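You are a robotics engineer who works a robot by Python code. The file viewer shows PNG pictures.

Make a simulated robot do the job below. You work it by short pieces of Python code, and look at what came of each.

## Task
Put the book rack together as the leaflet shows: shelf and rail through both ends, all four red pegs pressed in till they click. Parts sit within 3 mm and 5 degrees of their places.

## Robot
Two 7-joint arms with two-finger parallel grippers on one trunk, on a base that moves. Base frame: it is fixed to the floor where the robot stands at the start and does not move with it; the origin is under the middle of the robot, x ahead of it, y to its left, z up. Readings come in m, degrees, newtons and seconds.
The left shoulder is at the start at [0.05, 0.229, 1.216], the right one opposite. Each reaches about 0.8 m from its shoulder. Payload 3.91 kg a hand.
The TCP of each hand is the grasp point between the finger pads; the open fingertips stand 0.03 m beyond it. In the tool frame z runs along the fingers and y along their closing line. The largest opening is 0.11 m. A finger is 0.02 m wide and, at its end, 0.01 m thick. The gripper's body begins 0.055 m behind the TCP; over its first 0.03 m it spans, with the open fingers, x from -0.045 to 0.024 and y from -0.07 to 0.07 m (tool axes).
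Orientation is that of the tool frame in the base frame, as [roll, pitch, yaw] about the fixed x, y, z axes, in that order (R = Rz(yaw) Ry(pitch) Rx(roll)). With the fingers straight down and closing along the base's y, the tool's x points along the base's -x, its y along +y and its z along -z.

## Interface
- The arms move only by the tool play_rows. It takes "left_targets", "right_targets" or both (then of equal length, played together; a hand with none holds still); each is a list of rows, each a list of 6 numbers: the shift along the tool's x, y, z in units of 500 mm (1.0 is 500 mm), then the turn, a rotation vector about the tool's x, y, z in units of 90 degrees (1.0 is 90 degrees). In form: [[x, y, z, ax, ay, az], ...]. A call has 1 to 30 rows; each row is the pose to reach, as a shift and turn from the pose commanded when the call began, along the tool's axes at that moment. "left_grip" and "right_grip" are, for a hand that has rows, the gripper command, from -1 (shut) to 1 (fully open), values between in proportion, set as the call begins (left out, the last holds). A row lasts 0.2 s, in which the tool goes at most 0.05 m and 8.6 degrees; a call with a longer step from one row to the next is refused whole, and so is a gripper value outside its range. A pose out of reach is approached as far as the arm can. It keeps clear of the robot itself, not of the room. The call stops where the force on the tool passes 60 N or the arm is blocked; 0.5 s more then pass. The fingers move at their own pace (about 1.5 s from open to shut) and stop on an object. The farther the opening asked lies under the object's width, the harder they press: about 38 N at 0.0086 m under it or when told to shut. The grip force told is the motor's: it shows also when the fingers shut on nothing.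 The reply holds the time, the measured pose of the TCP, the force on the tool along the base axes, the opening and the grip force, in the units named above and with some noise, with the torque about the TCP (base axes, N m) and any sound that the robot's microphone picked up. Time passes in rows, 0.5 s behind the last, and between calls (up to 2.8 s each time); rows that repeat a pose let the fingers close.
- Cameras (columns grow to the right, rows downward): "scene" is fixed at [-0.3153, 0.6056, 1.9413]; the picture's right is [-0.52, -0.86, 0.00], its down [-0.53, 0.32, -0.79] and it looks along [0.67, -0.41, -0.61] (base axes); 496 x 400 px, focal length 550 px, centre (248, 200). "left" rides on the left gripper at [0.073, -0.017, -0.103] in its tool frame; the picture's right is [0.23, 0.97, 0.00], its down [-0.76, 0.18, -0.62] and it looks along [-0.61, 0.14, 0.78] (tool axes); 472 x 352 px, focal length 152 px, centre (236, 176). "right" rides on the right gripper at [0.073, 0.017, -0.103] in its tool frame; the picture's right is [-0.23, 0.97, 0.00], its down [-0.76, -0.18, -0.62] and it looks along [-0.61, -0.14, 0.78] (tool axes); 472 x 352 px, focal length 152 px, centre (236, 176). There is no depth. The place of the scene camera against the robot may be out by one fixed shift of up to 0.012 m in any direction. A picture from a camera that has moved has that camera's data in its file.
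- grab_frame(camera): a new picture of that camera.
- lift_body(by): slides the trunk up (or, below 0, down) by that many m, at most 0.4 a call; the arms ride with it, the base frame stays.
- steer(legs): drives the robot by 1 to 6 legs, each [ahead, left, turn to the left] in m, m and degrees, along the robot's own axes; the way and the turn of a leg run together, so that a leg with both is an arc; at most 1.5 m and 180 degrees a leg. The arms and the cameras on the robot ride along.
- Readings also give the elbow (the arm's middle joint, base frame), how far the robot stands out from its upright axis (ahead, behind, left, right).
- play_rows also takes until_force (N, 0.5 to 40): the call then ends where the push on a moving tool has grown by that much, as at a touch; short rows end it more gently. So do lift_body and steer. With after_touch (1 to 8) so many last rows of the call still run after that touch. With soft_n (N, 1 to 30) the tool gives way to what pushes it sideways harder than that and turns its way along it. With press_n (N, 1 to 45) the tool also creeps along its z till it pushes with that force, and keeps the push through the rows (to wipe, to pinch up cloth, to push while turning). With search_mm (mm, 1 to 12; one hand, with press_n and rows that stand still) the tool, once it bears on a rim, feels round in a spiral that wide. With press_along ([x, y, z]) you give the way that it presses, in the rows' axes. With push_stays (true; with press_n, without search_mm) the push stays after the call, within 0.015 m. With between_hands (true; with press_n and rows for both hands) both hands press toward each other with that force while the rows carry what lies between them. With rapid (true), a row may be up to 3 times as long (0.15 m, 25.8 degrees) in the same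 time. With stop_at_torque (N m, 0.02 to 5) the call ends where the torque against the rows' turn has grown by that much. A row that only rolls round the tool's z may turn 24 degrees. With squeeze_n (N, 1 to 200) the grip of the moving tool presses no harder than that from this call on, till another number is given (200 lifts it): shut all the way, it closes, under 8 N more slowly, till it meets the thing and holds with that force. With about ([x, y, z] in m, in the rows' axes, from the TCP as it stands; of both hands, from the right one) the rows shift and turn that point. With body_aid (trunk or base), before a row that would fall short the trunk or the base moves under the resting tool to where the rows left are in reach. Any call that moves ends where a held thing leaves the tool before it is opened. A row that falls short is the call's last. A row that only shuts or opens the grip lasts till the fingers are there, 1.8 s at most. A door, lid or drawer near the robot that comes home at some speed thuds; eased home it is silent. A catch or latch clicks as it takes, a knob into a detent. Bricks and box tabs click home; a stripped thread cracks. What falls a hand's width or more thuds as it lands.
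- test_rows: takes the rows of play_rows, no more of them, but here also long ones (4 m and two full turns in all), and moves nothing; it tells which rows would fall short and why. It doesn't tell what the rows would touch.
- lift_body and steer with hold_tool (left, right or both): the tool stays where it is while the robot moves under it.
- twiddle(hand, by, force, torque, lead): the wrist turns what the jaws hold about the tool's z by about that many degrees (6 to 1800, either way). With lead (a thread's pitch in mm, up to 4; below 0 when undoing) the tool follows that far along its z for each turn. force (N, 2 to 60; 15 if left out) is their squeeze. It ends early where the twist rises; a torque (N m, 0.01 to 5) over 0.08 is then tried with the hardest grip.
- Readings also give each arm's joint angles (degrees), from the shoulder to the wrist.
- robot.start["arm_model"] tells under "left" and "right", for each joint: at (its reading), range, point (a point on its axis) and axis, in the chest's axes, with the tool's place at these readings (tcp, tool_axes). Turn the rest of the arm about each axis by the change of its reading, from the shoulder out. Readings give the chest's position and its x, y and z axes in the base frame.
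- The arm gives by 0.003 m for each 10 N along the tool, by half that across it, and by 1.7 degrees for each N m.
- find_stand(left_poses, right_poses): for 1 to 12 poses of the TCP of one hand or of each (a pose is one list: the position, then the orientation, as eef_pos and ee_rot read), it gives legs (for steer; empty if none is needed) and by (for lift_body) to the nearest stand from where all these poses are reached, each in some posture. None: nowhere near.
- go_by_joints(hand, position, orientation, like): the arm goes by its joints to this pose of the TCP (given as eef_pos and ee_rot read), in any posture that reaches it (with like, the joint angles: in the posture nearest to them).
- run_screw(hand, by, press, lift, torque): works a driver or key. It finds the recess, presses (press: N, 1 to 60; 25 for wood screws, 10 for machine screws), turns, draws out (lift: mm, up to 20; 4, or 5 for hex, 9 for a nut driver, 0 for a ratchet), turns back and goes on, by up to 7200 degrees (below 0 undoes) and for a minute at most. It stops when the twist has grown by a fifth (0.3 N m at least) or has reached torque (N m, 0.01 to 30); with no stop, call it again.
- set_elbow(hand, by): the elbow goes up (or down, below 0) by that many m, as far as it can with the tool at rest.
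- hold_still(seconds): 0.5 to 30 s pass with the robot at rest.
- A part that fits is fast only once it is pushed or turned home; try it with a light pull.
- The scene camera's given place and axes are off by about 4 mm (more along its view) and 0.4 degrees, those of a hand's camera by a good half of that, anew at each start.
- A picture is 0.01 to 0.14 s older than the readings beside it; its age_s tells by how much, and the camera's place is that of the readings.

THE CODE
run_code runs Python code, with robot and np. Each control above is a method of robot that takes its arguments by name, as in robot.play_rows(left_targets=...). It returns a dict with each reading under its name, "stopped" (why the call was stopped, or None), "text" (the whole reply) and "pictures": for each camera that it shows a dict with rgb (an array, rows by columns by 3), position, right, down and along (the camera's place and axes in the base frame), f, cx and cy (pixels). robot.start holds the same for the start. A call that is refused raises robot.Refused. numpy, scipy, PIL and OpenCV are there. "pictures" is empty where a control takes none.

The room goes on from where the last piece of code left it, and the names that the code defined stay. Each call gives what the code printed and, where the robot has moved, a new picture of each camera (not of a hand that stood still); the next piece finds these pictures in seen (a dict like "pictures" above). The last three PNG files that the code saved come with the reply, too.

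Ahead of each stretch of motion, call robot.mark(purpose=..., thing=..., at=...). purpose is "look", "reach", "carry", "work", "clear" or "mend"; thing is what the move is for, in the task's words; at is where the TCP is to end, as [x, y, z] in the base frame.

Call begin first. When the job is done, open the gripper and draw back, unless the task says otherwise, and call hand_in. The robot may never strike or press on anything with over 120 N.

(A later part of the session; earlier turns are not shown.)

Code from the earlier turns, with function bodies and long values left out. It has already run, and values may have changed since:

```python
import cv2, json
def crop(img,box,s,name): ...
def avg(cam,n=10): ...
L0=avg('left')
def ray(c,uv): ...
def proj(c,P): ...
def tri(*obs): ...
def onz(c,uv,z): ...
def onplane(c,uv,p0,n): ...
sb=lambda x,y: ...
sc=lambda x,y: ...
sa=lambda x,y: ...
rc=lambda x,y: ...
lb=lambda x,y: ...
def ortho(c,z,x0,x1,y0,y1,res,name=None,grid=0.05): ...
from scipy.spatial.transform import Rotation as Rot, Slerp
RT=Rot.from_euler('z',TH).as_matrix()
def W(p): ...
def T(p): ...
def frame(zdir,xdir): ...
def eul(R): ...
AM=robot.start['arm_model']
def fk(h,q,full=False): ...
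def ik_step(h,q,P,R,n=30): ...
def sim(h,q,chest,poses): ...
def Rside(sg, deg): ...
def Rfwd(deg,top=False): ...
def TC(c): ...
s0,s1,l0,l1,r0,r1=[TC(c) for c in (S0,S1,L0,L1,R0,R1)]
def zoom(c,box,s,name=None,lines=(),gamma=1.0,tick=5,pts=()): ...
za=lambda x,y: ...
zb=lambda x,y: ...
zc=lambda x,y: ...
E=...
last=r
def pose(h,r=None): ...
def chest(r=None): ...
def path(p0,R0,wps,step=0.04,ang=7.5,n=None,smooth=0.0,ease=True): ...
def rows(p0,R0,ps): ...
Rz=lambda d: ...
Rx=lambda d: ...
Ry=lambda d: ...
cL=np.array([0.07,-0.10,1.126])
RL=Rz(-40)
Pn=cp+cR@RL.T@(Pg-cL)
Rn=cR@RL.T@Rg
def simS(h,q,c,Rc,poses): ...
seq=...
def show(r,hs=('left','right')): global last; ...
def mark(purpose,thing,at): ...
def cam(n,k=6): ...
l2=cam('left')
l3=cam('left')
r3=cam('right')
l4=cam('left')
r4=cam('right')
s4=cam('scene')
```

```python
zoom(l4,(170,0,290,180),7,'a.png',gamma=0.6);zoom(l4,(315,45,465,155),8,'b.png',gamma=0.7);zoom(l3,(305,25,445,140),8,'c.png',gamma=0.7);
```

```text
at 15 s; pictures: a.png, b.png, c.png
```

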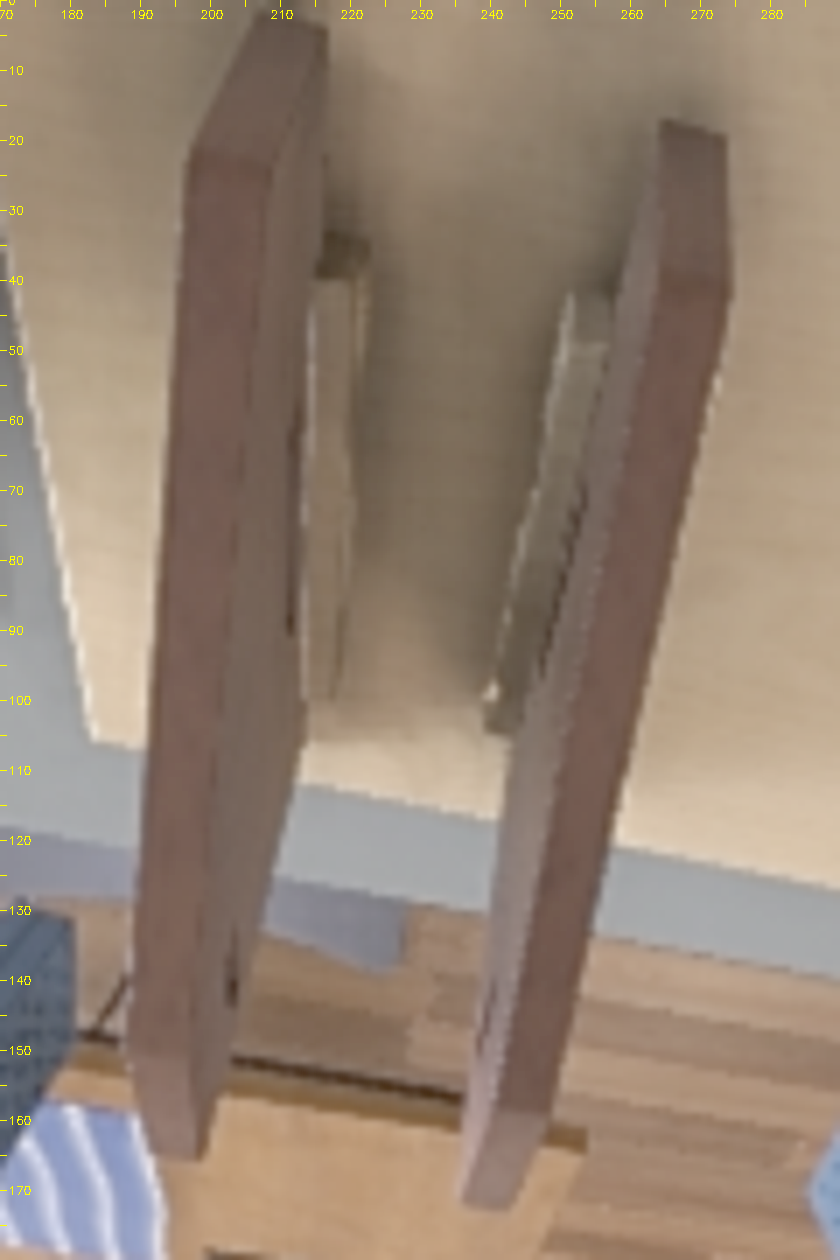

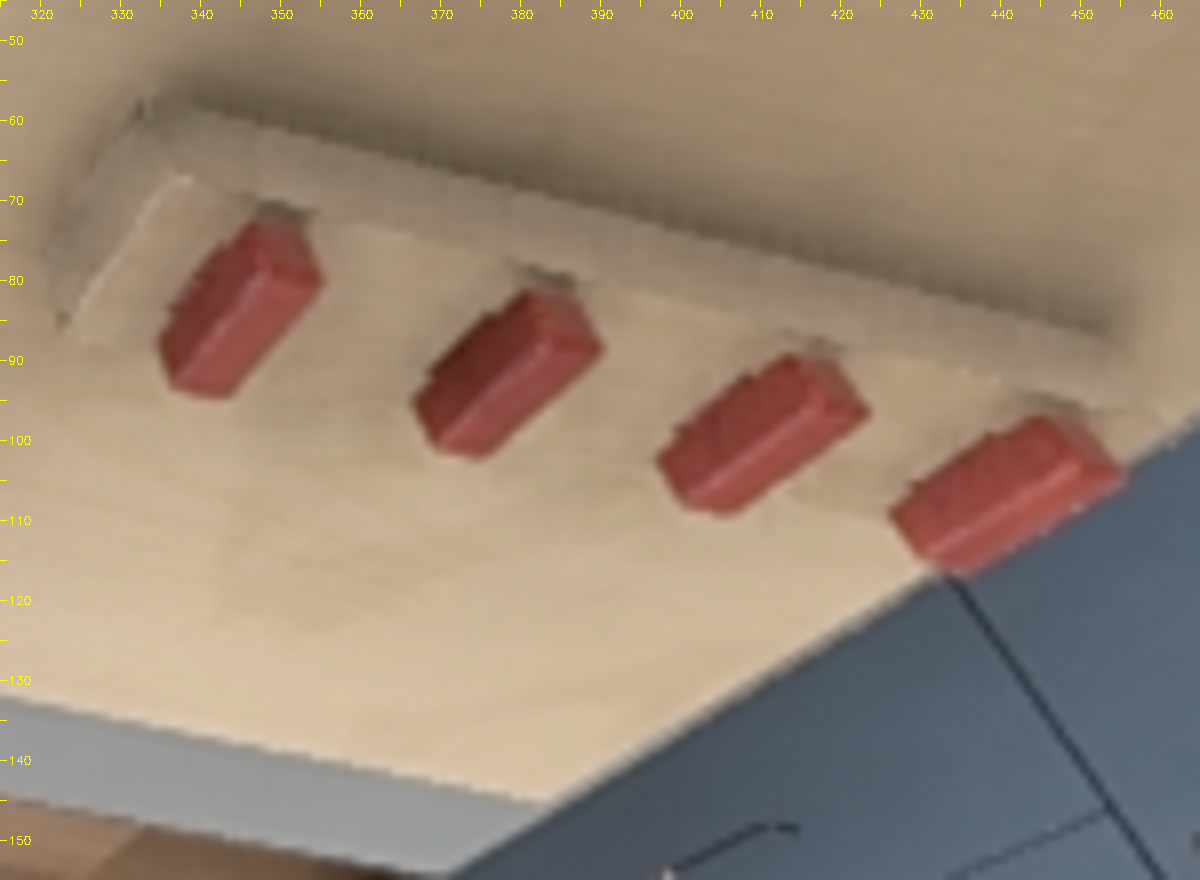

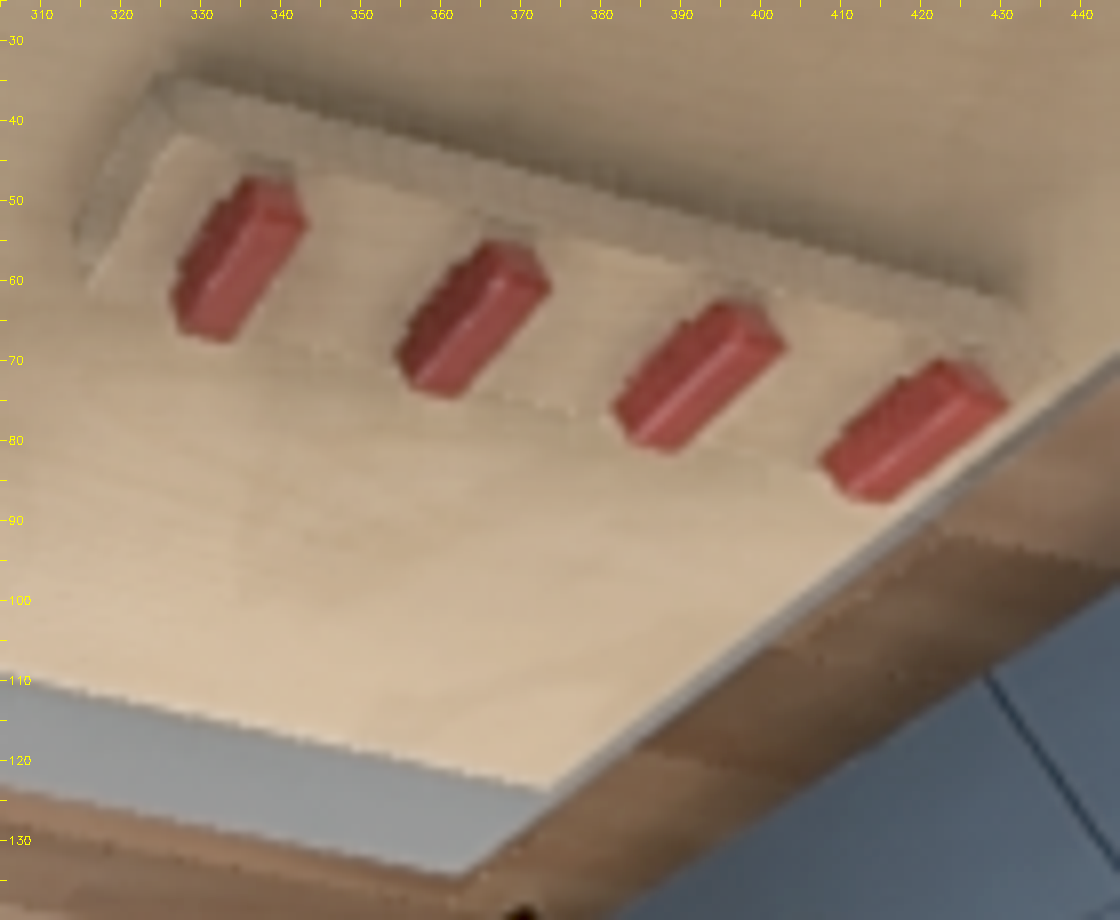

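```python
zoom(s4,(280,165,400,260),10,'a.png');zoom(r4,(300,120,472,230),7,'b.png',gamma=0.7);zoom(s4,(60,240,240,400),7,'c.png');
```

```text
at 15 s; pictures: a.png, b.png, c.png
```

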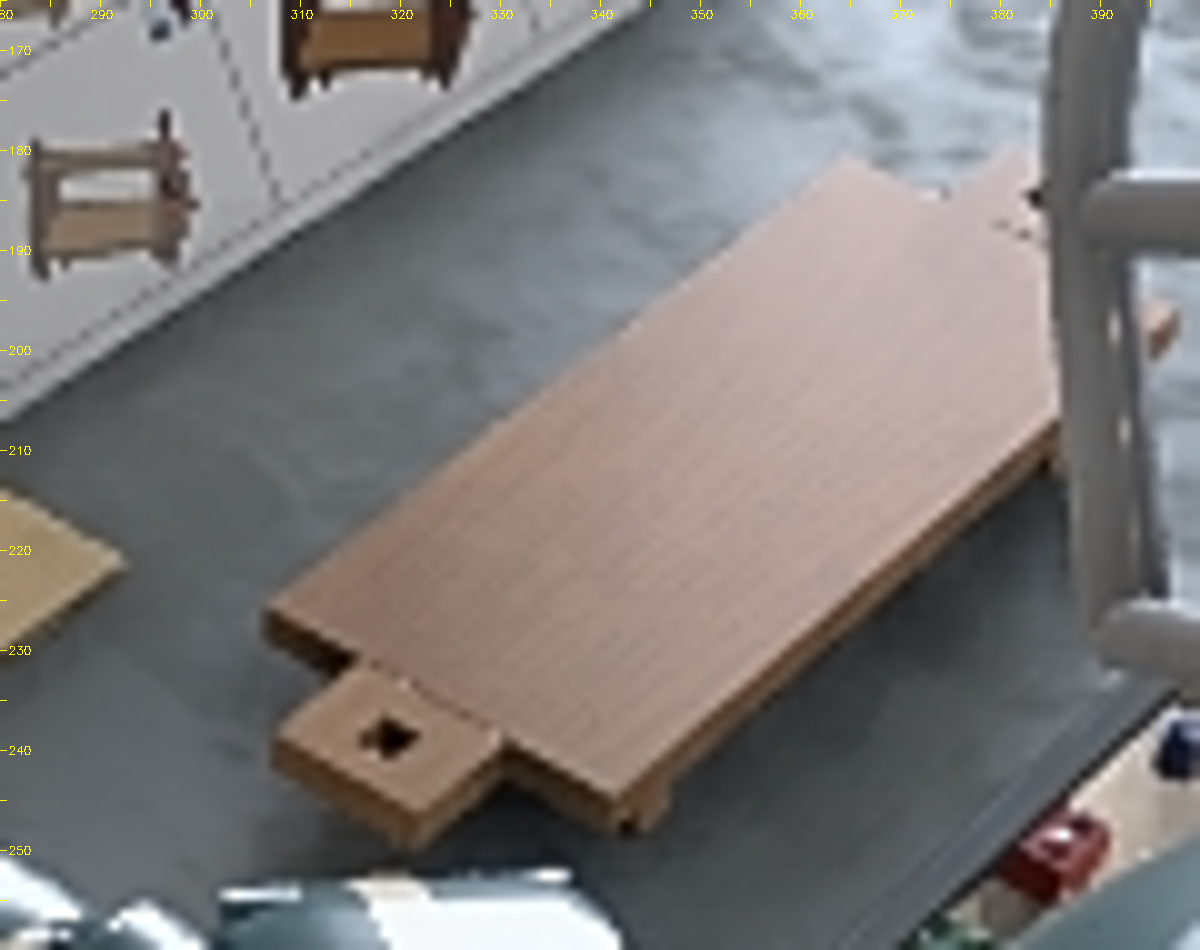

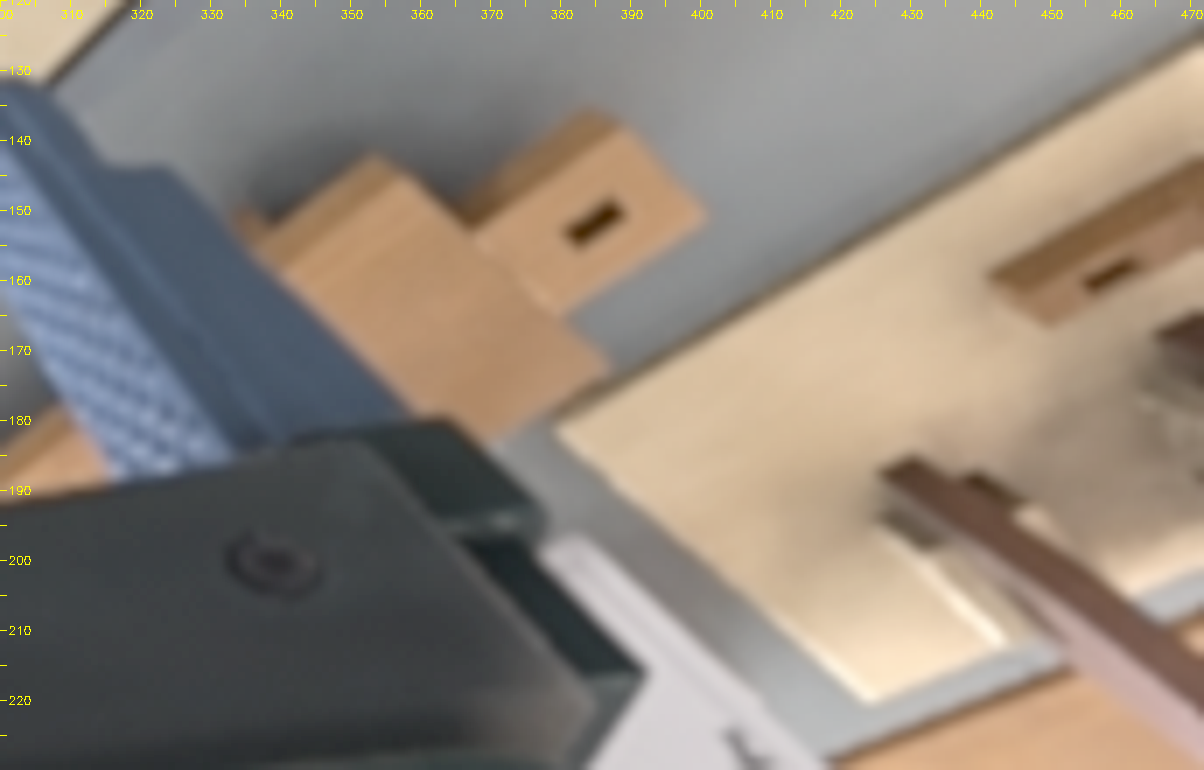

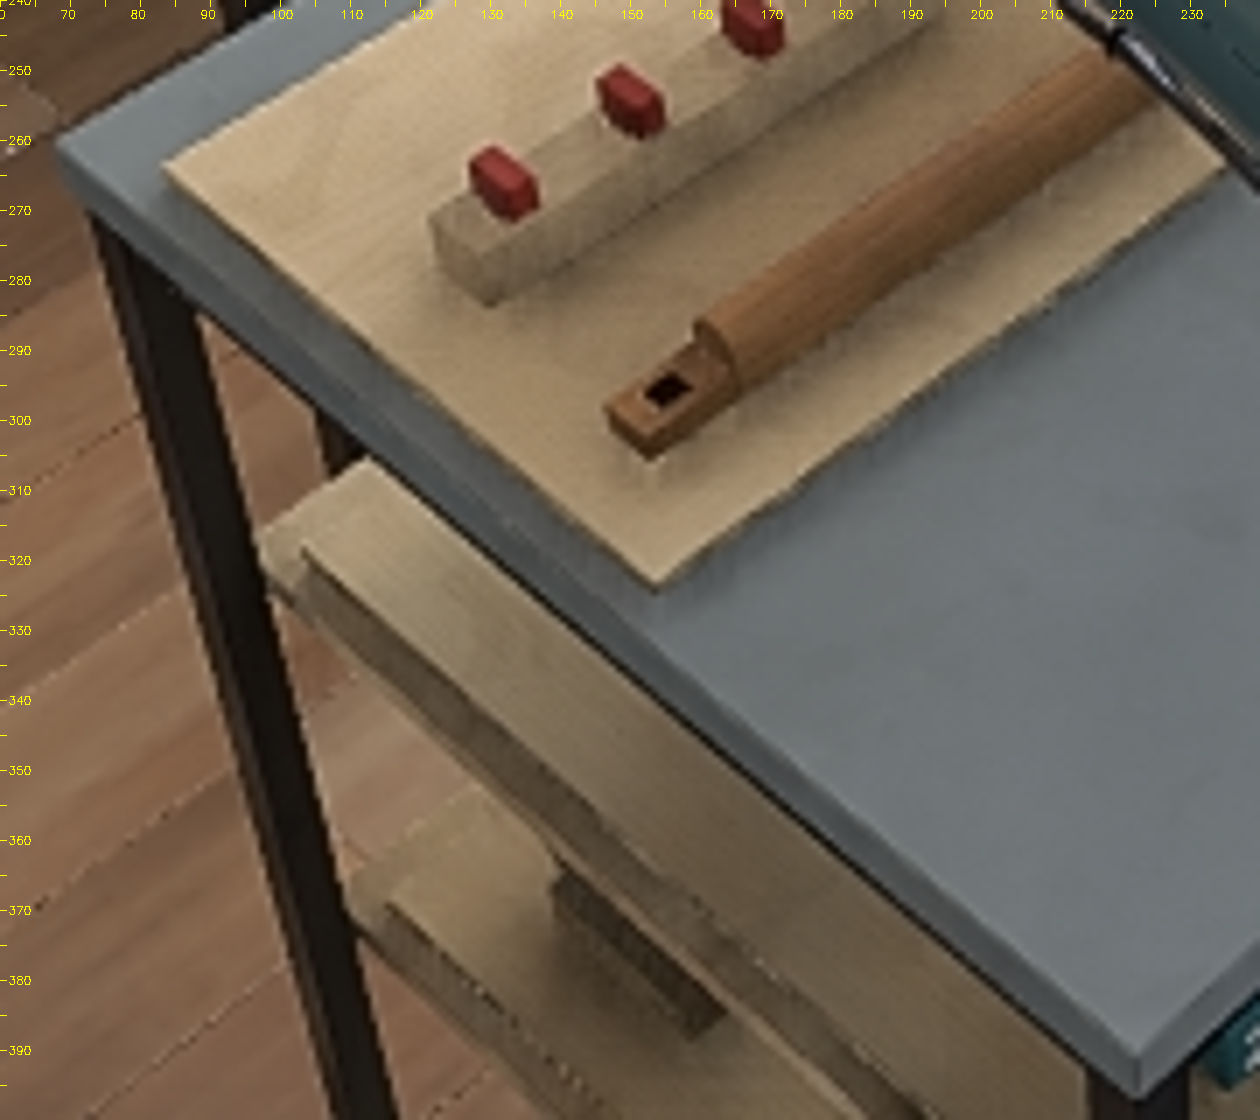

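```python
from scipy.optimize import least_squares
PR={};X={};OBS=[];VW={};CON=[]
def par(**kw):
    for k,(v,s) in kw.items():
        v=np.array(v,float);PR[k]=(v.copy(),np.broadcast_to(np.array(s,float),v.shape).copy());X[k]=v.copy()
par(cs=([0]*6,[.008]*3+[.007]*3),cl=([0]*6,[.002]*3+[.004]*3),cr=([0]*6,[.002]*3+[.004]*3))
def view(n,c):
    VW[n]=c
    if n[0]!='s': par(**{'v_'+n:([0]*6,[.0003]*3+[.001]*3)})
def rv(w): return cv2.Rodrigues(np.asarray(w,float))[0]
def CC(n,x=None):
    x=x or X;c=VW[n];e=x['c'+n[0]]+(x['v_'+n] if n[0]!='s' else 0)
    A=np.stack([c['right'],c['down'],c['along']],1);B=A@rv(e[3:])
    d=dict(c);d['position']=c['position']+A@e[:3];d['right'],d['down'],d['along']=B.T
    return d
def ob(n,f,uv,s=0.5,tag=''): OBS.append((n,f,np.array(uv,float),s,tag))
def solve(free=None,verbose=1.0):
    ks=free or list(X);sz=[X[k].size for k in ks]
    def un(z):
        x=dict(X);i=0
        for k,n in zip(ks,sz): x[k]=PR[k][0]+z[i:i+n].reshape(X[k].shape)*PR[k][1];i+=n
        return x
    def res(z):
        x=un(z);cs={n:CC(n,x) for n in set(o[0] for o in OBS)}
        e=np.concatenate([(proj(cs[n],f(x))-uv)/s for n,f,uv,s,t in OBS])
        e=e/(1+(e/2.5)**2)**0.25
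        return np.concatenate([e,z]+[np.atleast_1d(g(x)) for g in CON])
    z0=np.concatenate([((X[k]-PR[k][0])/PR[k][1]).ravel() for k in ks])
    o=least_squares(res,z0,max_nfev=25);X.update(un(o.x))
    sd=np.sqrt(np.diag(np.linalg.inv(o.jac.T@o.jac)));i=0;SD={}
    for k,n in zip(ks,sz): SD[k]=sd[i:i+n].reshape(X[k].shape)*PR[k][1];i+=n
    for j,(n,f,uv,s,t) in enumerate(OBS):
        e=proj(CC(n),f(X))-uv
        if np.abs(e).max()>verbose: print('res',j,n,t,e.round(1))
    return SD
for n,c in dict(s0=s0,s4=s4,l0=l0,l1=l1,l2=l2,l3=l3,l4=l4,r0=r0,r1=r1,r3=r3,r4=r4).items(): view(n,c)
def Rzr(a): a=float(a);c,s=np.cos(a),np.sin(a);return np.array([[c,-s,0],[s,c,0],[0,0,1]])
par(zt=(0.88,.02),mt=(.003,.001),mat=([.775,-.07,0,.15,.255],[.02,.02,.02,.02,.02]),tab=([.675,-.31,0,.3,.51],.02),
    sh=([.498,-.474,0],.02),shd=([.15,.06,.042,.025,.023,.035,.012],.005),
    e1=([.82,-.2,0],.02),e2=([.82,-.28,0],.02),ed=([.08,.007,.065,.165,.032],.005),sld=([.025,.029,.0075,.055,.12,.012],.005),
    pg=([[.785,.124],[.785,.064],[.785,.004],[.785,-.056]],.02),pd=([.015,.0055,.045,.012],.005),rl=([.679,-.037,0,.018],[.02,.02,.02,.005]),rw=(.01,.003))
def fmat(a,b): return lambda x:np.r_[x['mat'][:2],x['zt']+x['mt']]+Rzr(x['mat'][2])@[a*x['mat'][3],b*x['mat'][4],0]
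def ftab(a,b): return lambda x:np.r_[x['tab'][:2],x['zt']]+Rzr(x['tab'][2])@[a*x['tab'][3],b*x['tab'][4],0]
def shl(x,k,a,b,low=0):
    d=x['shd'];p={'c':[a*d[1],b*d[0]],'t':[a*d[3],b*(d[0]+d[2])],'r':[a*d[3],b*d[0]],'h':[0,b*(d[0]+d[4])]}[k]
    return np.r_[p,d[5]-low*d[6]]
def fsh(k,a,b,low=0,n='sh'): return lambda x:np.r_[x[n][:2],x['zt']]+Rzr(x[n][2])@shl(x,k,a,b,low)
def enl(x,k,side):
    d=x['ed'];s=x['sld']
    if isinstance(k,str): p={'fb':[-d[0],0],'ft':[-d[0],d[2]],'tf':[d[4],d[3]],'tr':[d[0],d[3]],'rb':[d[0],0]}[k]
    elif k[0]=='s': p=[k[1]*s[0],s[1]+k[2]*s[2]]
    else: p=[s[3]+k[1]*s[5],s[4]+k[2]*s[2]]
    return np.array([p[0],side*d[1],p[1]])
def fen(n,k,side): return lambda x:np.r_[x[n][:2],x['zt']+x['mt']]+Rzr(x[n][2])@enl(x,k,side)
def fpg(i,a,b,low): return lambda x:np.r_[x['pg'][i],x['zt']+x['mt']]+Rzr(x['mat'][2])@[a*x['pd'][0],b*x['pd'][1],x['pd'][2]-low*x['pd'][3]]
def frl(k,a,b): return lambda x:np.r_[x['rl'][:2],x['zt']+x['mt']+x['rl'][3]]+Rzr(x['rl'][2])@[a*x['rw'],b*(x['shd'][0]+x['shd'][4 if k=='h' else 2]),0]
def ZZ(x0,y0,s): return lambda x,y:np.array([x/s+x0,y/s+y0])
def obs(n,zf,lst,s=0.5):
    for i,(f,p) in enumerate(lst): ob(n,f,zf(*p),s,str(p))
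obs('s4',ZZ(60,240,7),[(fmat(-1,1),(656,584)),(fmat(1,1),(162,165)),(ftab(1,1),(54,143)),(ftab(-1,1),(1138,1058)),(frl('h',0,1),(668,388))])
obs('s4',ZZ(280,165,10),[(fmat(-1,-1),(127,563)),(fsh('c',1,1),(262,608)),(fsh('c',-1,1),(613,800)),(fsh('c',1,-1),(850,153)),(fsh('c',-1,-1),(1180,310)),(fsh('t',1,1),(272,738)),(fsh('t',-1,1),(413,818)),(fsh('h',0,1),(389,738)),(fsh('r',-1,1),(503,737)),(fsh('t',1,-1),(1010,147)),(fsh('t',-1,1,1),(412,852))])
obs('r4',ZZ(300,120,7),[(fsh('c',-1,1),(403,172)),(fsh('c',-1,1,1),(374,152)),(fsh('c',1,1),(614,366)),(fsh('t',-1,1),(620,125)),(fsh('t',-1,1,1),(592,105)),(fsh('t',1,1),(710,214)),(fsh('h',0,1),(595,223)),(fmat(-1,-1),(554,429)),(fmat(1,-1),(868,706)),(frl('h',0,-1),(1111,276)),(frl('t',1,-1),(1047,329)),(fen('e2','fb',1),(915,455)),(fen('e2','fb',-1),(877,474))])
obs('r1',ZZ(110,125,8),[(fsh('c',-1,1),(827,108)),(fsh('c',1,1),(977,400)),(fsh('c',-1,-1),(108,408)),(fsh('t',-1,1),(990,162)),(fsh('t',1,1),(1050,288)),(fsh('h',0,1),(965,252)),(fsh('h',0,-1),(179,535)),(fsh('t',-1,-1),(103,503)),(fmat(-1,-1),(988,481))])
obs('r1',ZZ(0,0,2.5),[(frl('h',0,1),(997,384)),(frl('h',0,-1),(691,469)),(fmat(-1,1),(1059,321))],0.8)
obs('r0',rc,[(fmat(-1,1),(1150,428)),(frl('h',0,1),(1076,516)),(fsh('h',0,1),(524,573)),(ftab(-1,1),(1261,38)),(fpg(0,0,0,.5),(1067,615))],0.7)
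obs('l0',lb,[(ftab(-1,1),(415,10))],0.7)
obs('l1',zc,[(frl('h',0,1),(938,183)),(fmat(-1,1),(1076,8)),(fpg(3,0,0,.5),(449,453)),(fpg(2,0,0,.5),(629,462)),(fen('e1','fb',1),(68,273)),(fen('e1','rb',1),(388,602))])
obs('l2',ZZ(0,0,2.5),[(fmat(1,1),(462,181)),(ftab(1,1),(458,223))],0.7)
obs('l3',ZZ(305,25,8),[(fmat(1,1),(551,793)),(ftab(1,1),(468,880)),(fpg(3,0,0,.5),(239,259)),(fpg(2,0,0,.5),(472,318)),(fpg(1,0,0,.5),(699,375)),(fpg(0,0,0,.5),(914,431))])
obs('l3',ZZ(0,0,2.5),[(fmat(1,-1),(476,211))],0.7)
obs('l4',ZZ(315,45,8),[(fmat(1,1),(548,806)),(fpg(3,-1,1,0),(327,278)),(fpg(3,-1,-1,0),(274,260)),(fpg(3,-1,-1,1),(255,215)),(fpg(3,1,-1,1),(156,345)),(fpg(3,1,1,0),(225,402)),
 (fpg(2,-1,1,0),(607,348)),(fpg(2,-1,-1,1),(528,286)),(fpg(2,1,-1,1),(412,403)),(fpg(2,1,1,0),(482,463)),
 (fpg(1,-1,1,0),(872,411)),(fpg(1,-1,-1,1),(787,351)),(fpg(1,1,-1,1),(654,460)),(fpg(1,1,1,0),(730,519)),
 (fpg(0,-1,1,0),(1130,473)),(fpg(0,-1,-1,1),(1036,413)),(fpg(0,1,-1,1),(888,514)),(fpg(0,1,1,0),(970,578))])
obs('l4',ZZ(170,0,7),[(fmat(1,-1),(90,741)),(fen('e1','fb',1),(726,133)),(fen('e1','fb',-1),(662,117)),(fen('e1','ft',1),(735,288)),(fen('e1','ft',-1),(659,272)),(fen('e1','tf',1),(551,1116)),(fen('e1','tf',-1),(491,1106)),(fen('e1','tr',1),(510,1212)),(fen('e1','tr',-1),(460,1203)),
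 (fen('e2','fb',1),(328,28)),(fen('e2','fb',-1),(260,10)),(fen('e2','ft',1),(272,172)),(fen('e2','ft',-1),(187,152)),(fen('e2','tr',1),(205,1163)),(fen('e2','tr',-1),(150,1155))])
obs('s0',za,[(fen('e1',k,1),E[k][0]) for k in ['fb','ft','tf','tr','rb']]+[(fen('e1',('s',1,1),1),(288,728)),(fen('e1',('s',-1,-1),1),(432,868)),(fen('e1',('u',1,1),1),(133,380)),(fen('e1',('u',-1,-1),1),(207,466)),(fen('e2','fb',1),(806,888)),(fen('e2','tr',-1),(378,88)),(fen('e2',('u',1,1),1),(371,248)),(fen('e2',('u',-1,-1),1),(445,337)),(fen('e2',('s',1,1),1),(517,588)),(fen('e2',('s',-1,-1),1),(662,722))])
obs('l0',zb,[(fen('e1',k,1),E[k][1]) for k in ['fb','ft','tf','tr']]+[(fen('e1',('s',1,1),1),(728,447)),(fen('e1',('s',-1,-1),1),(637,283)),(fen('e1',('u',1,1),1),(583,818)),(fen('e1',('u',-1,-1),1),(562,713)),(fen('e1',('u',1,-1),1),(640,770)),(fen('e1',('u',-1,1),1),(500,772)),(fen('e2','fb',1),(297,92))])
obs('s0',ZZ(115,215,8),[(fpg(0,0,0,.5),(135,410)),(fpg(1,0,0,.5),(280,317)),(fpg(2,0,0,.5),(420,228)),(fpg(3,0,0,.5),(553,143)),(frl('h',0,-1),(1068,122)),(frl('t',1,1),(250,666)),(frl('t',-1,1),(298,698)),(frl('t',1,-1),(1082,86)),(frl('t',-1,-1),(1130,115))])
import time;t=time.time();SD=solve();print(time.time()-t)
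def rep(SD,ks=None):
    for k in ks or [k for k in SD if not k.startswith('v_')]: print(k,X[k].ravel(),'+-',SD[k].ravel())
rep(SD)
```

```text
res 3 s4 (1138, 1058) [-0.3 -1.3]
res 29 r1 (827, 108) [-0.2  1.1]
res 100 s0 (288, 728) [-1.1  0. ]
res 108 s0 (517, 588) [-1.3  0. ]
res 109 s0 (662, 722) [-1.  -0.1]
res 114 l0 (728, 447) [1.9 0.8]
res 115 l0 (637, 283) [1.6 0.5]
4.051618337631226
cs [ 0.0004 -0.0001  0.0094  0.0008  0.0032 -0.0008] +- [0.004  0.0045 0.0027 0.0028 0.0025 0.0019]
cl [-0.0016 -0.0007  0.0002  0.0036  0.0015 -0.0027] +- [0.0013 0.0014 0.0013 0.0021 0.0013 0.0012]
cr [ 0.0005 -0.0004 -0.0009  0.0043 -0.001  -0.0033] +- [0.0014 0.0015 0.0014 0.0025 0.002  0.0018]
zt [0.8802] +- [0.0017]
mt [0.0053] +- [0.0007]
mat [ 0.7684 -0.0813 -0.0033  0.1497  0.265 ] +- [0.0015 0.0013 0.002  0.0006 0.0006]
tab [ 0.6742 -0.3109  0.0084  0.2973  0.5091] +- [0.0022 0.0142 0.0025 0.0008 0.0142]
sh [ 0.4932 -0.4714  0.0078] +- [0.0016 0.0013 0.0028]
shd [0.1499 0.06   0.0411 0.0245 0.0221 0.04   0.0123] +- [0.0006 0.0005 0.0005 0.0005 0.0006 0.0012 0.001 ]
e1 [ 0.8185 -0.2014  0.0031] +- [0.0015 0.0013 0.0038]
e2 [ 0.8185 -0.2812  0.0005] +- [0.0015 0.0013 0.0044]
ed [0.0793 0.0066 0.0643 0.1626 0.0324] +- [0.0005 0.0002 0.0008 0.0007 0.0009]
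sld [0.0262 0.0333 0.0076 0.0567 0.1179 0.0127] +- [0.001  0.001  0.0004 0.0008 0.0008 0.0006]
pg [ 0.7797  0.1195  0.7795  0.0589  0.7794 -0.0011  0.779  -0.0612] +- [0.0014 0.0016 0.0014 0.0015 0.0014 0.0014 0.0014 0.0014]
pd [0.0126 0.0059 0.045  0.0155] +- [0.0002 0.0003 0.0007 0.0007]
rl [ 0.6742 -0.0407 -0.0017  0.0136] +- [0.0015 0.0013 0.0035 0.0008]
rw [0.0111] +- [0.0008]
at 15 s; pictures: none, as the robot has not moved
```

```python
par(so=(0,.005))
def enl(x,k,side):
    d=x['ed'];s=x['sld']
    if isinstance(k,str): p={'fb':[-d[0],0],'ft':[-d[0],d[2]],'tf':[d[4],d[3]],'tr':[d[0],d[3]],'rb':[d[0],0]}[k]
    elif k[0]=='s': p=[x['so']+k[1]*s[0],s[1]+k[2]*s[2]]
    else: p=[s[3]+k[1]*s[5],s[4]+k[2]*s[2]]
    return np.array([p[0],side*d[1],p[1]])
PR['mt']=(np.array(.005),np.array(.003))
SD=solve();rep(SD,['so','sld','zt','mt','shd','e1','sh'])
print(robot.start['pictures']['left']['position'],L0['position'],robot.start['pictures']['left']['along'],L0['along'])
print([robot.grab_frame(camera='left')['pictures']['left']['position'] for i in range(2)],seen['left']['position'],W(l4['position']))
MNT={}
for h in ['left','right']:
    p,R=pose(h,robot.start);c=TC(robot.start['pictures'][h]);A=np.stack([c['right'],c['down'],c['along']],1)
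    MNT[h]=(R.T@(c['position']-p),R.T@A);print(MNT[h])
    p,R=pose(h);c=cam(h,1);A=np.stack([c['right'],c['down'],c['along']],1);print(R.T@(c['position']-p),R.T@A)
Rg=Rfwd(25);G1=np.array([0.825,-0.2014,0.987])
Rh=Rfwd(20,True);H1=np.array([0.48,-0.50,0.975])
pl,Rl=pose('left');pr,Rr=pose('right')
a=path(pl,Rl,[(G1-0.09*Rg[:,2],Rg),(G1,Rg)],n=20,smooth=0.8);b=path(pr,Rr,[(H1,Rh)],n=20)
print(robot.test_rows(left_targets=rows(pl,Rl,a),right_targets=rows(pr,Rr,b))['text'])
```

```text
res 29 r1 (827, 108) [-0.2  1.1]
res 38 r1 (997, 384) [-0.3  1. ]
so [-0.0056] +- [0.0009]
sld [0.0255 0.0351 0.0077 0.0558 0.1177 0.0127] +- [0.0007 0.0009 0.0004 0.0008 0.0008 0.0006]
zt [0.8783] +- [0.0018]
mt [0.0077] +- [0.001]
shd [0.15   0.06   0.0411 0.0245 0.0221 0.0423 0.0124] +- [0.0006 0.0005 0.0005 0.0005 0.0006 0.0013 0.001 ]
e1 [ 0.8192 -0.2011  0.0029] +- [0.0015 0.0013 0.0037]
sh [ 0.493  -0.4714  0.008 ] +- [0.0016 0.0013 0.0028]
[0.3225 0.5193 1.2524] [0.3225 0.5193 1.2524] [ 0.6061  0.1409 -0.7828] [ 0.6061  0.1409 -0.7828]
[array([ 0.6939, -0.0455,  1.1809]), array([ 0.6939, -0.0455,  1.1809])] [ 0.6939 -0.0455  1.1809] [ 0.6939 -0.0455  1.1809]
(array([ 0.0738, -0.0192, -0.1019]), array([[ 0.2259, -0.7625, -0.6063],
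       [ 0.9741,  0.1763,  0.1412],
       [-0.0008, -0.6226,  0.7826]]))
[ 0.0728 -0.0171 -0.102 ] [[ 0.2283 -0.7621 -0.6058]
 [ 0.9735  0.1759  0.1457]
 [-0.0046 -0.6231  0.7822]]
(array([ 0.072 ,  0.0181, -0.1028]), array([[-0.2286, -0.7603, -0.608 ],
       [ 0.9735, -0.1789, -0.1424],
       [-0.0006, -0.6244,  0.7811]]))
[ 0.0729  0.0176 -0.1023] [[-0.2275 -0.7635 -0.6044]
 [ 0.9738 -0.1758 -0.1446]
 [ 0.0041 -0.6215  0.7834]]
every row is in reach
at 15 s; pictures: scene
```

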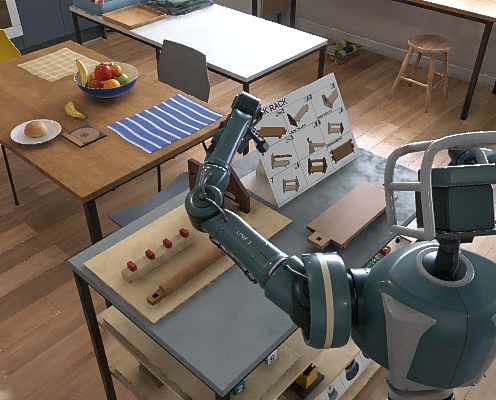

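```python
def mnt(s):
    al=np.array([-0.6069,s*0.1413,0.7822]);ri=np.array([s*0.2269,0.9739,0]);al/=np.linalg.norm(al);ri-=al*(ri@al);ri/=np.linalg.norm(ri)
    return np.array([0.0730,-s*0.017,-0.1027]),np.stack([ri,np.cross(al,ri),al],1)
MNT={'left':mnt(1),'right':mnt(-1)}
def tcp_of(c,h):
    A=np.stack([c['right'],c['down'],c['along']],1);R=Rot.from_matrix(A@MNT[h][1].T).as_matrix()
    return c['position']-R@MNT[h][0],R
def tcp(h): return tcp_of(cam(h,1),h)
CMD={h:tcp(h) for h in ['left','right']}
def sync():
    for h in CMD: CMD[h]=tcp(h)
gw=lambda w:float(np.clip(w/0.055-1,-1,1))
def go(left=None,right=None,lw=None,rw=None,n=None,step=0.04,ang=7.5,smooth=0.8,test=False,ease=True,**kw):
    wp={h:w for h,w in (('left',left),('right',right)) if w}
    N=n or max(len(path(*CMD[h],w,step,ang,ease=ease)) for h,w in wp.items())
    a={h+'_targets':rows(*CMD[h],path(*CMD[h],w,step,ang,N,smooth,ease)) for h,w in wp.items()}
    if test: print(N,robot.test_rows(**a)['text']);return
    if lw is not None:a['left_grip']=gw(lw)
    if rw is not None:a['right_grip']=gw(rw)
    r=robot.play_rows(**a,**kw)
    for h,w in wp.items(): CMD[h]=(np.array(w[-1][0],float),w[-1][1])
    if r['stopped'] or 'press_n' in kw or 'soft_n' in kw:
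        for h in wp: CMD[h]=tcp(h)
    show(r,tuple(wp))
    for h in wp:
        p,R=tcp(h);print('  ',h,'tcp',p,'off mm',((p-np.array(wp[h][-1][0]))*1000).round(1),'deg',np.degrees(Rot.from_matrix(R@wp[h][-1][1].T).as_rotvec()).round(2))
    return r
print(CMD['left'][0],pose('left')[0],CMD['right'][0],pose('right')[0])
G1=np.array([0.825,-0.2012,0.987])
mark('reach','first end',G1)
go(left=[(G1-0.09*Rg[:,2],Rg),(G1,Rg)],right=[(H1,Rh)],lw=0.045,rw=0.02,ang=8.2)
l5=cam('left');r5=cam('right');s5=cam('scene')
zoom(l5,(100,0,400,240),4,'a.png',gamma=0.6,tick=10);zoom(r5,(0,0,472,260),2.5,'b.png',tick=10);
```

```text
[ 0.7661 -0.2201  1.119 ] [ 0.7658 -0.2206  1.1196] [ 0.2034 -0.4053  1.0877] [ 0.2034 -0.4056  1.0883]
left p [ 0.8237 -0.2019  0.9863] z [ 0.424  0.001 -0.906] y [0.004 1.    0.003] F [ 1.2 -0.  -0.2] M [ 0.01 -0.01  0.04] w 0.0448 g 0.1 
   q [  88.   44.  -82.   60. -116.   82. -122.] elb [0.57 0.04 1.13]
right p [ 0.4805 -0.4991  0.9741] z [ 0.342 -0.    -0.94 ] y [-0.005 -1.    -0.002] F [ 0.5 -0.9 -0.9] M [-0.03 -0.    0.  ] w 0.0206 g 0.1 
   q [ 90.  17. -86.  72. -96.  74.  13.] elb [ 0.12 -0.54  1.14]
t 19.0 chest [ 0.0667 -0.0806  1.1348] psi -42.9 ["left joints allow a turn about the tool's z of: [50.0, -310.0]", "right joints allow a turn about the tool's z of: [160.0, -180.0]", 'stops so far: 1']
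   left tcp [ 0.8233 -0.2015  0.9853] off mm [-1.7 -0.3 -1.7] deg [ 0.09 -0.17 -0.14]
   right tcp [ 0.4809 -0.4989  0.9745] off mm [ 0.9  1.1 -0.5] deg [ 0.28  0.15 -0.24]
at 19 s; pictures: scene, right, left, a.png, b.png
```

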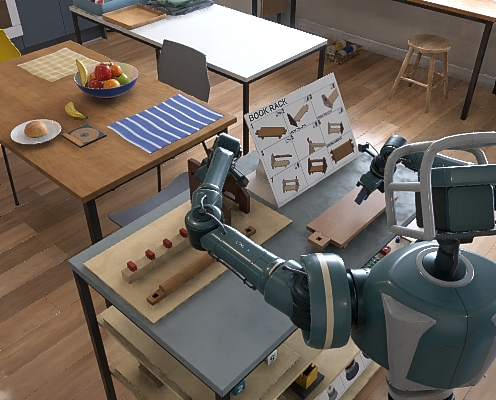

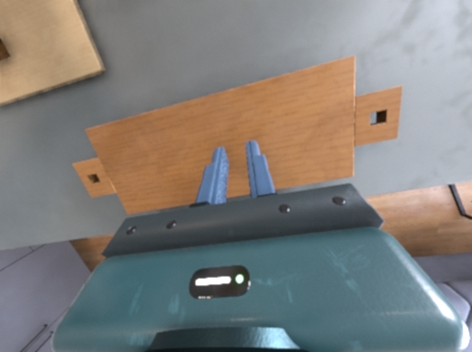

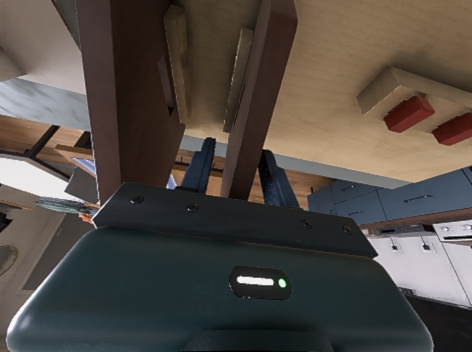

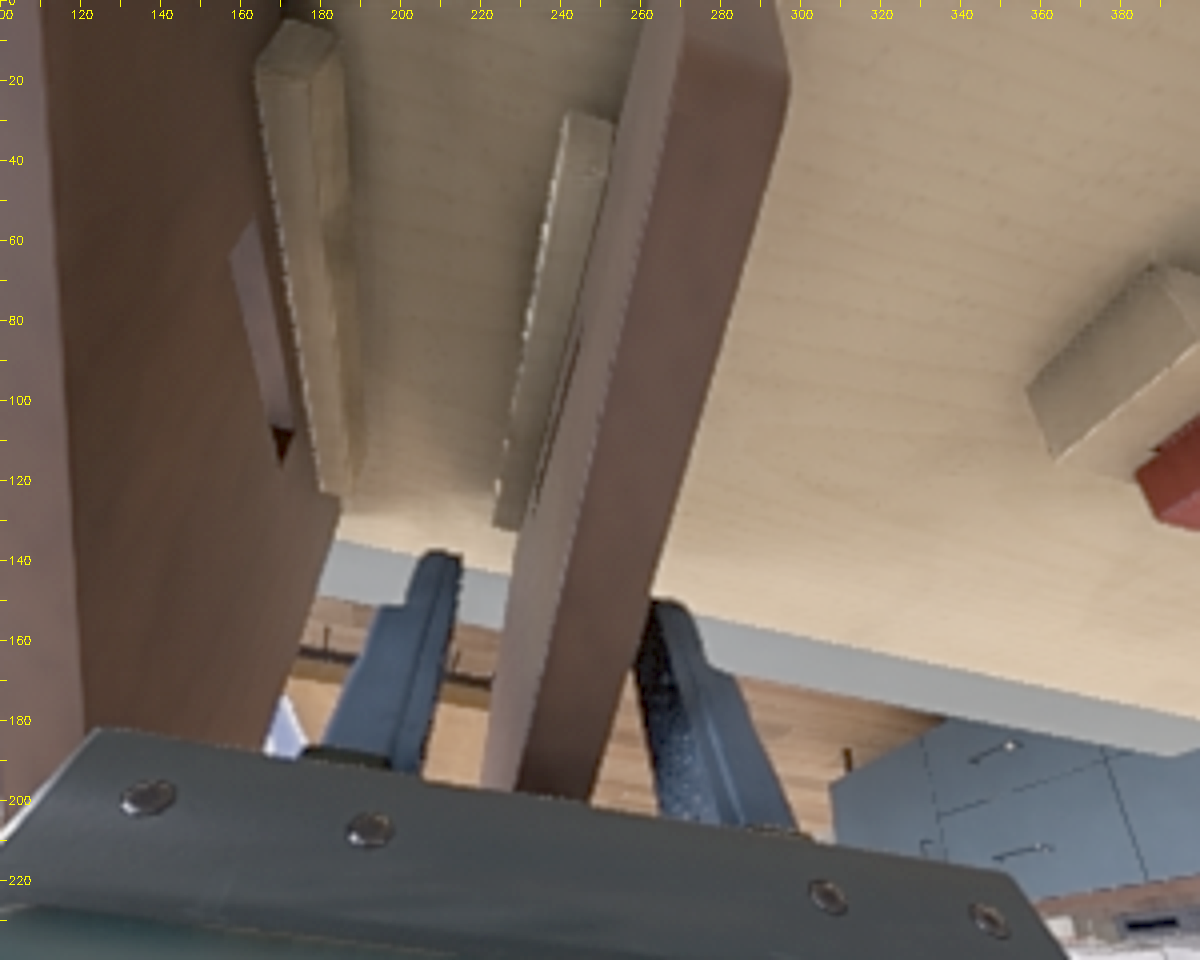

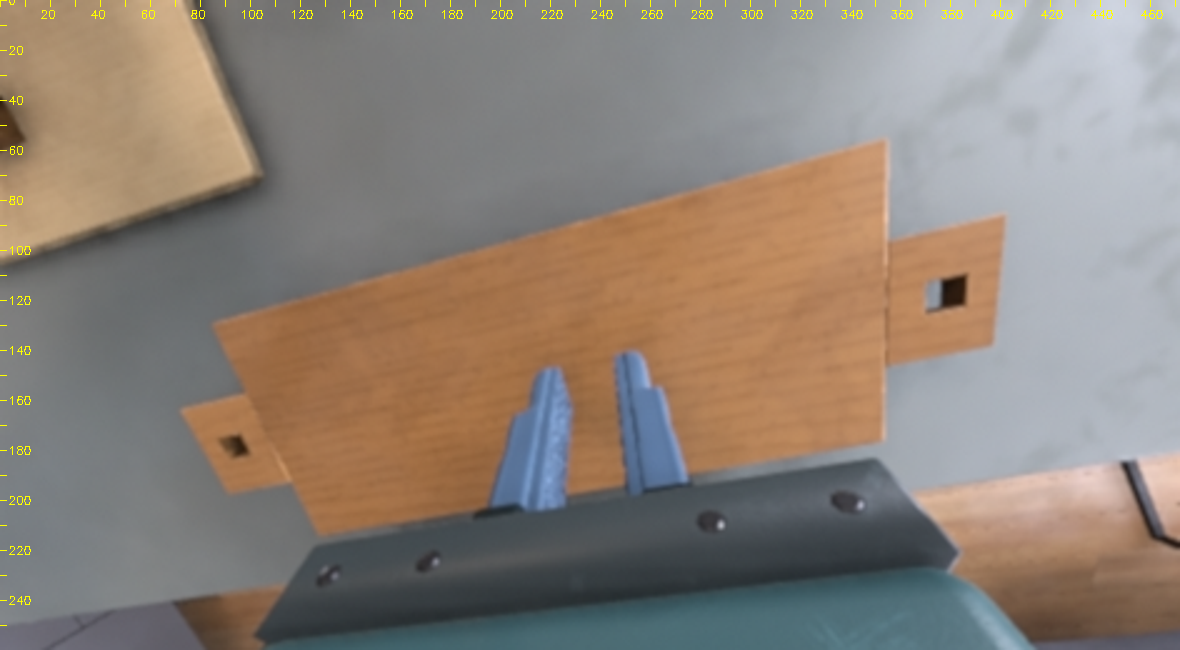

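```python
def grip(h,w,n=1,**kw):
    r=robot.play_rows(**{h+'_targets':[[0]*6]*n,h+'_grip':gw(w)},**kw);show(r,(h,))
    if r['stopped']: CMD[h]=tcp(h)
    return r
grip('left',0)
l6=cam('left');r6=cam('right');print(tcp('left')[0],tcp('right')[0])
zoom(r6,(60,115,150,225),9,'a.png');zoom(r6,(325,45,425,190),7,'b.png');zoom(l6,(140,0,310,200),5,'c.png',gamma=0.55);
```

```text
left p [ 0.8237 -0.202   0.9862] z [ 0.426  0.001 -0.905] y [0.004 1.    0.003] F [-0.   0.3  0.2] M [-0.03 -0.   -0.02] w 0.0139 g 38.4 
   q [  88.   44.  -82.   60. -116.   82. -121.] elb [0.57 0.04 1.13]
t 19.7 chest [ 0.0667 -0.0806  1.1348] psi -42.9 ["left joints allow a turn about the tool's z of: [50.0, -310.0]", 'stops so far: 1']
[ 0.8234 -0.2015  0.9853] [ 0.4802 -0.4993  0.9746]
at 20 s; pictures: scene, left, a.png, b.png, c.png
```

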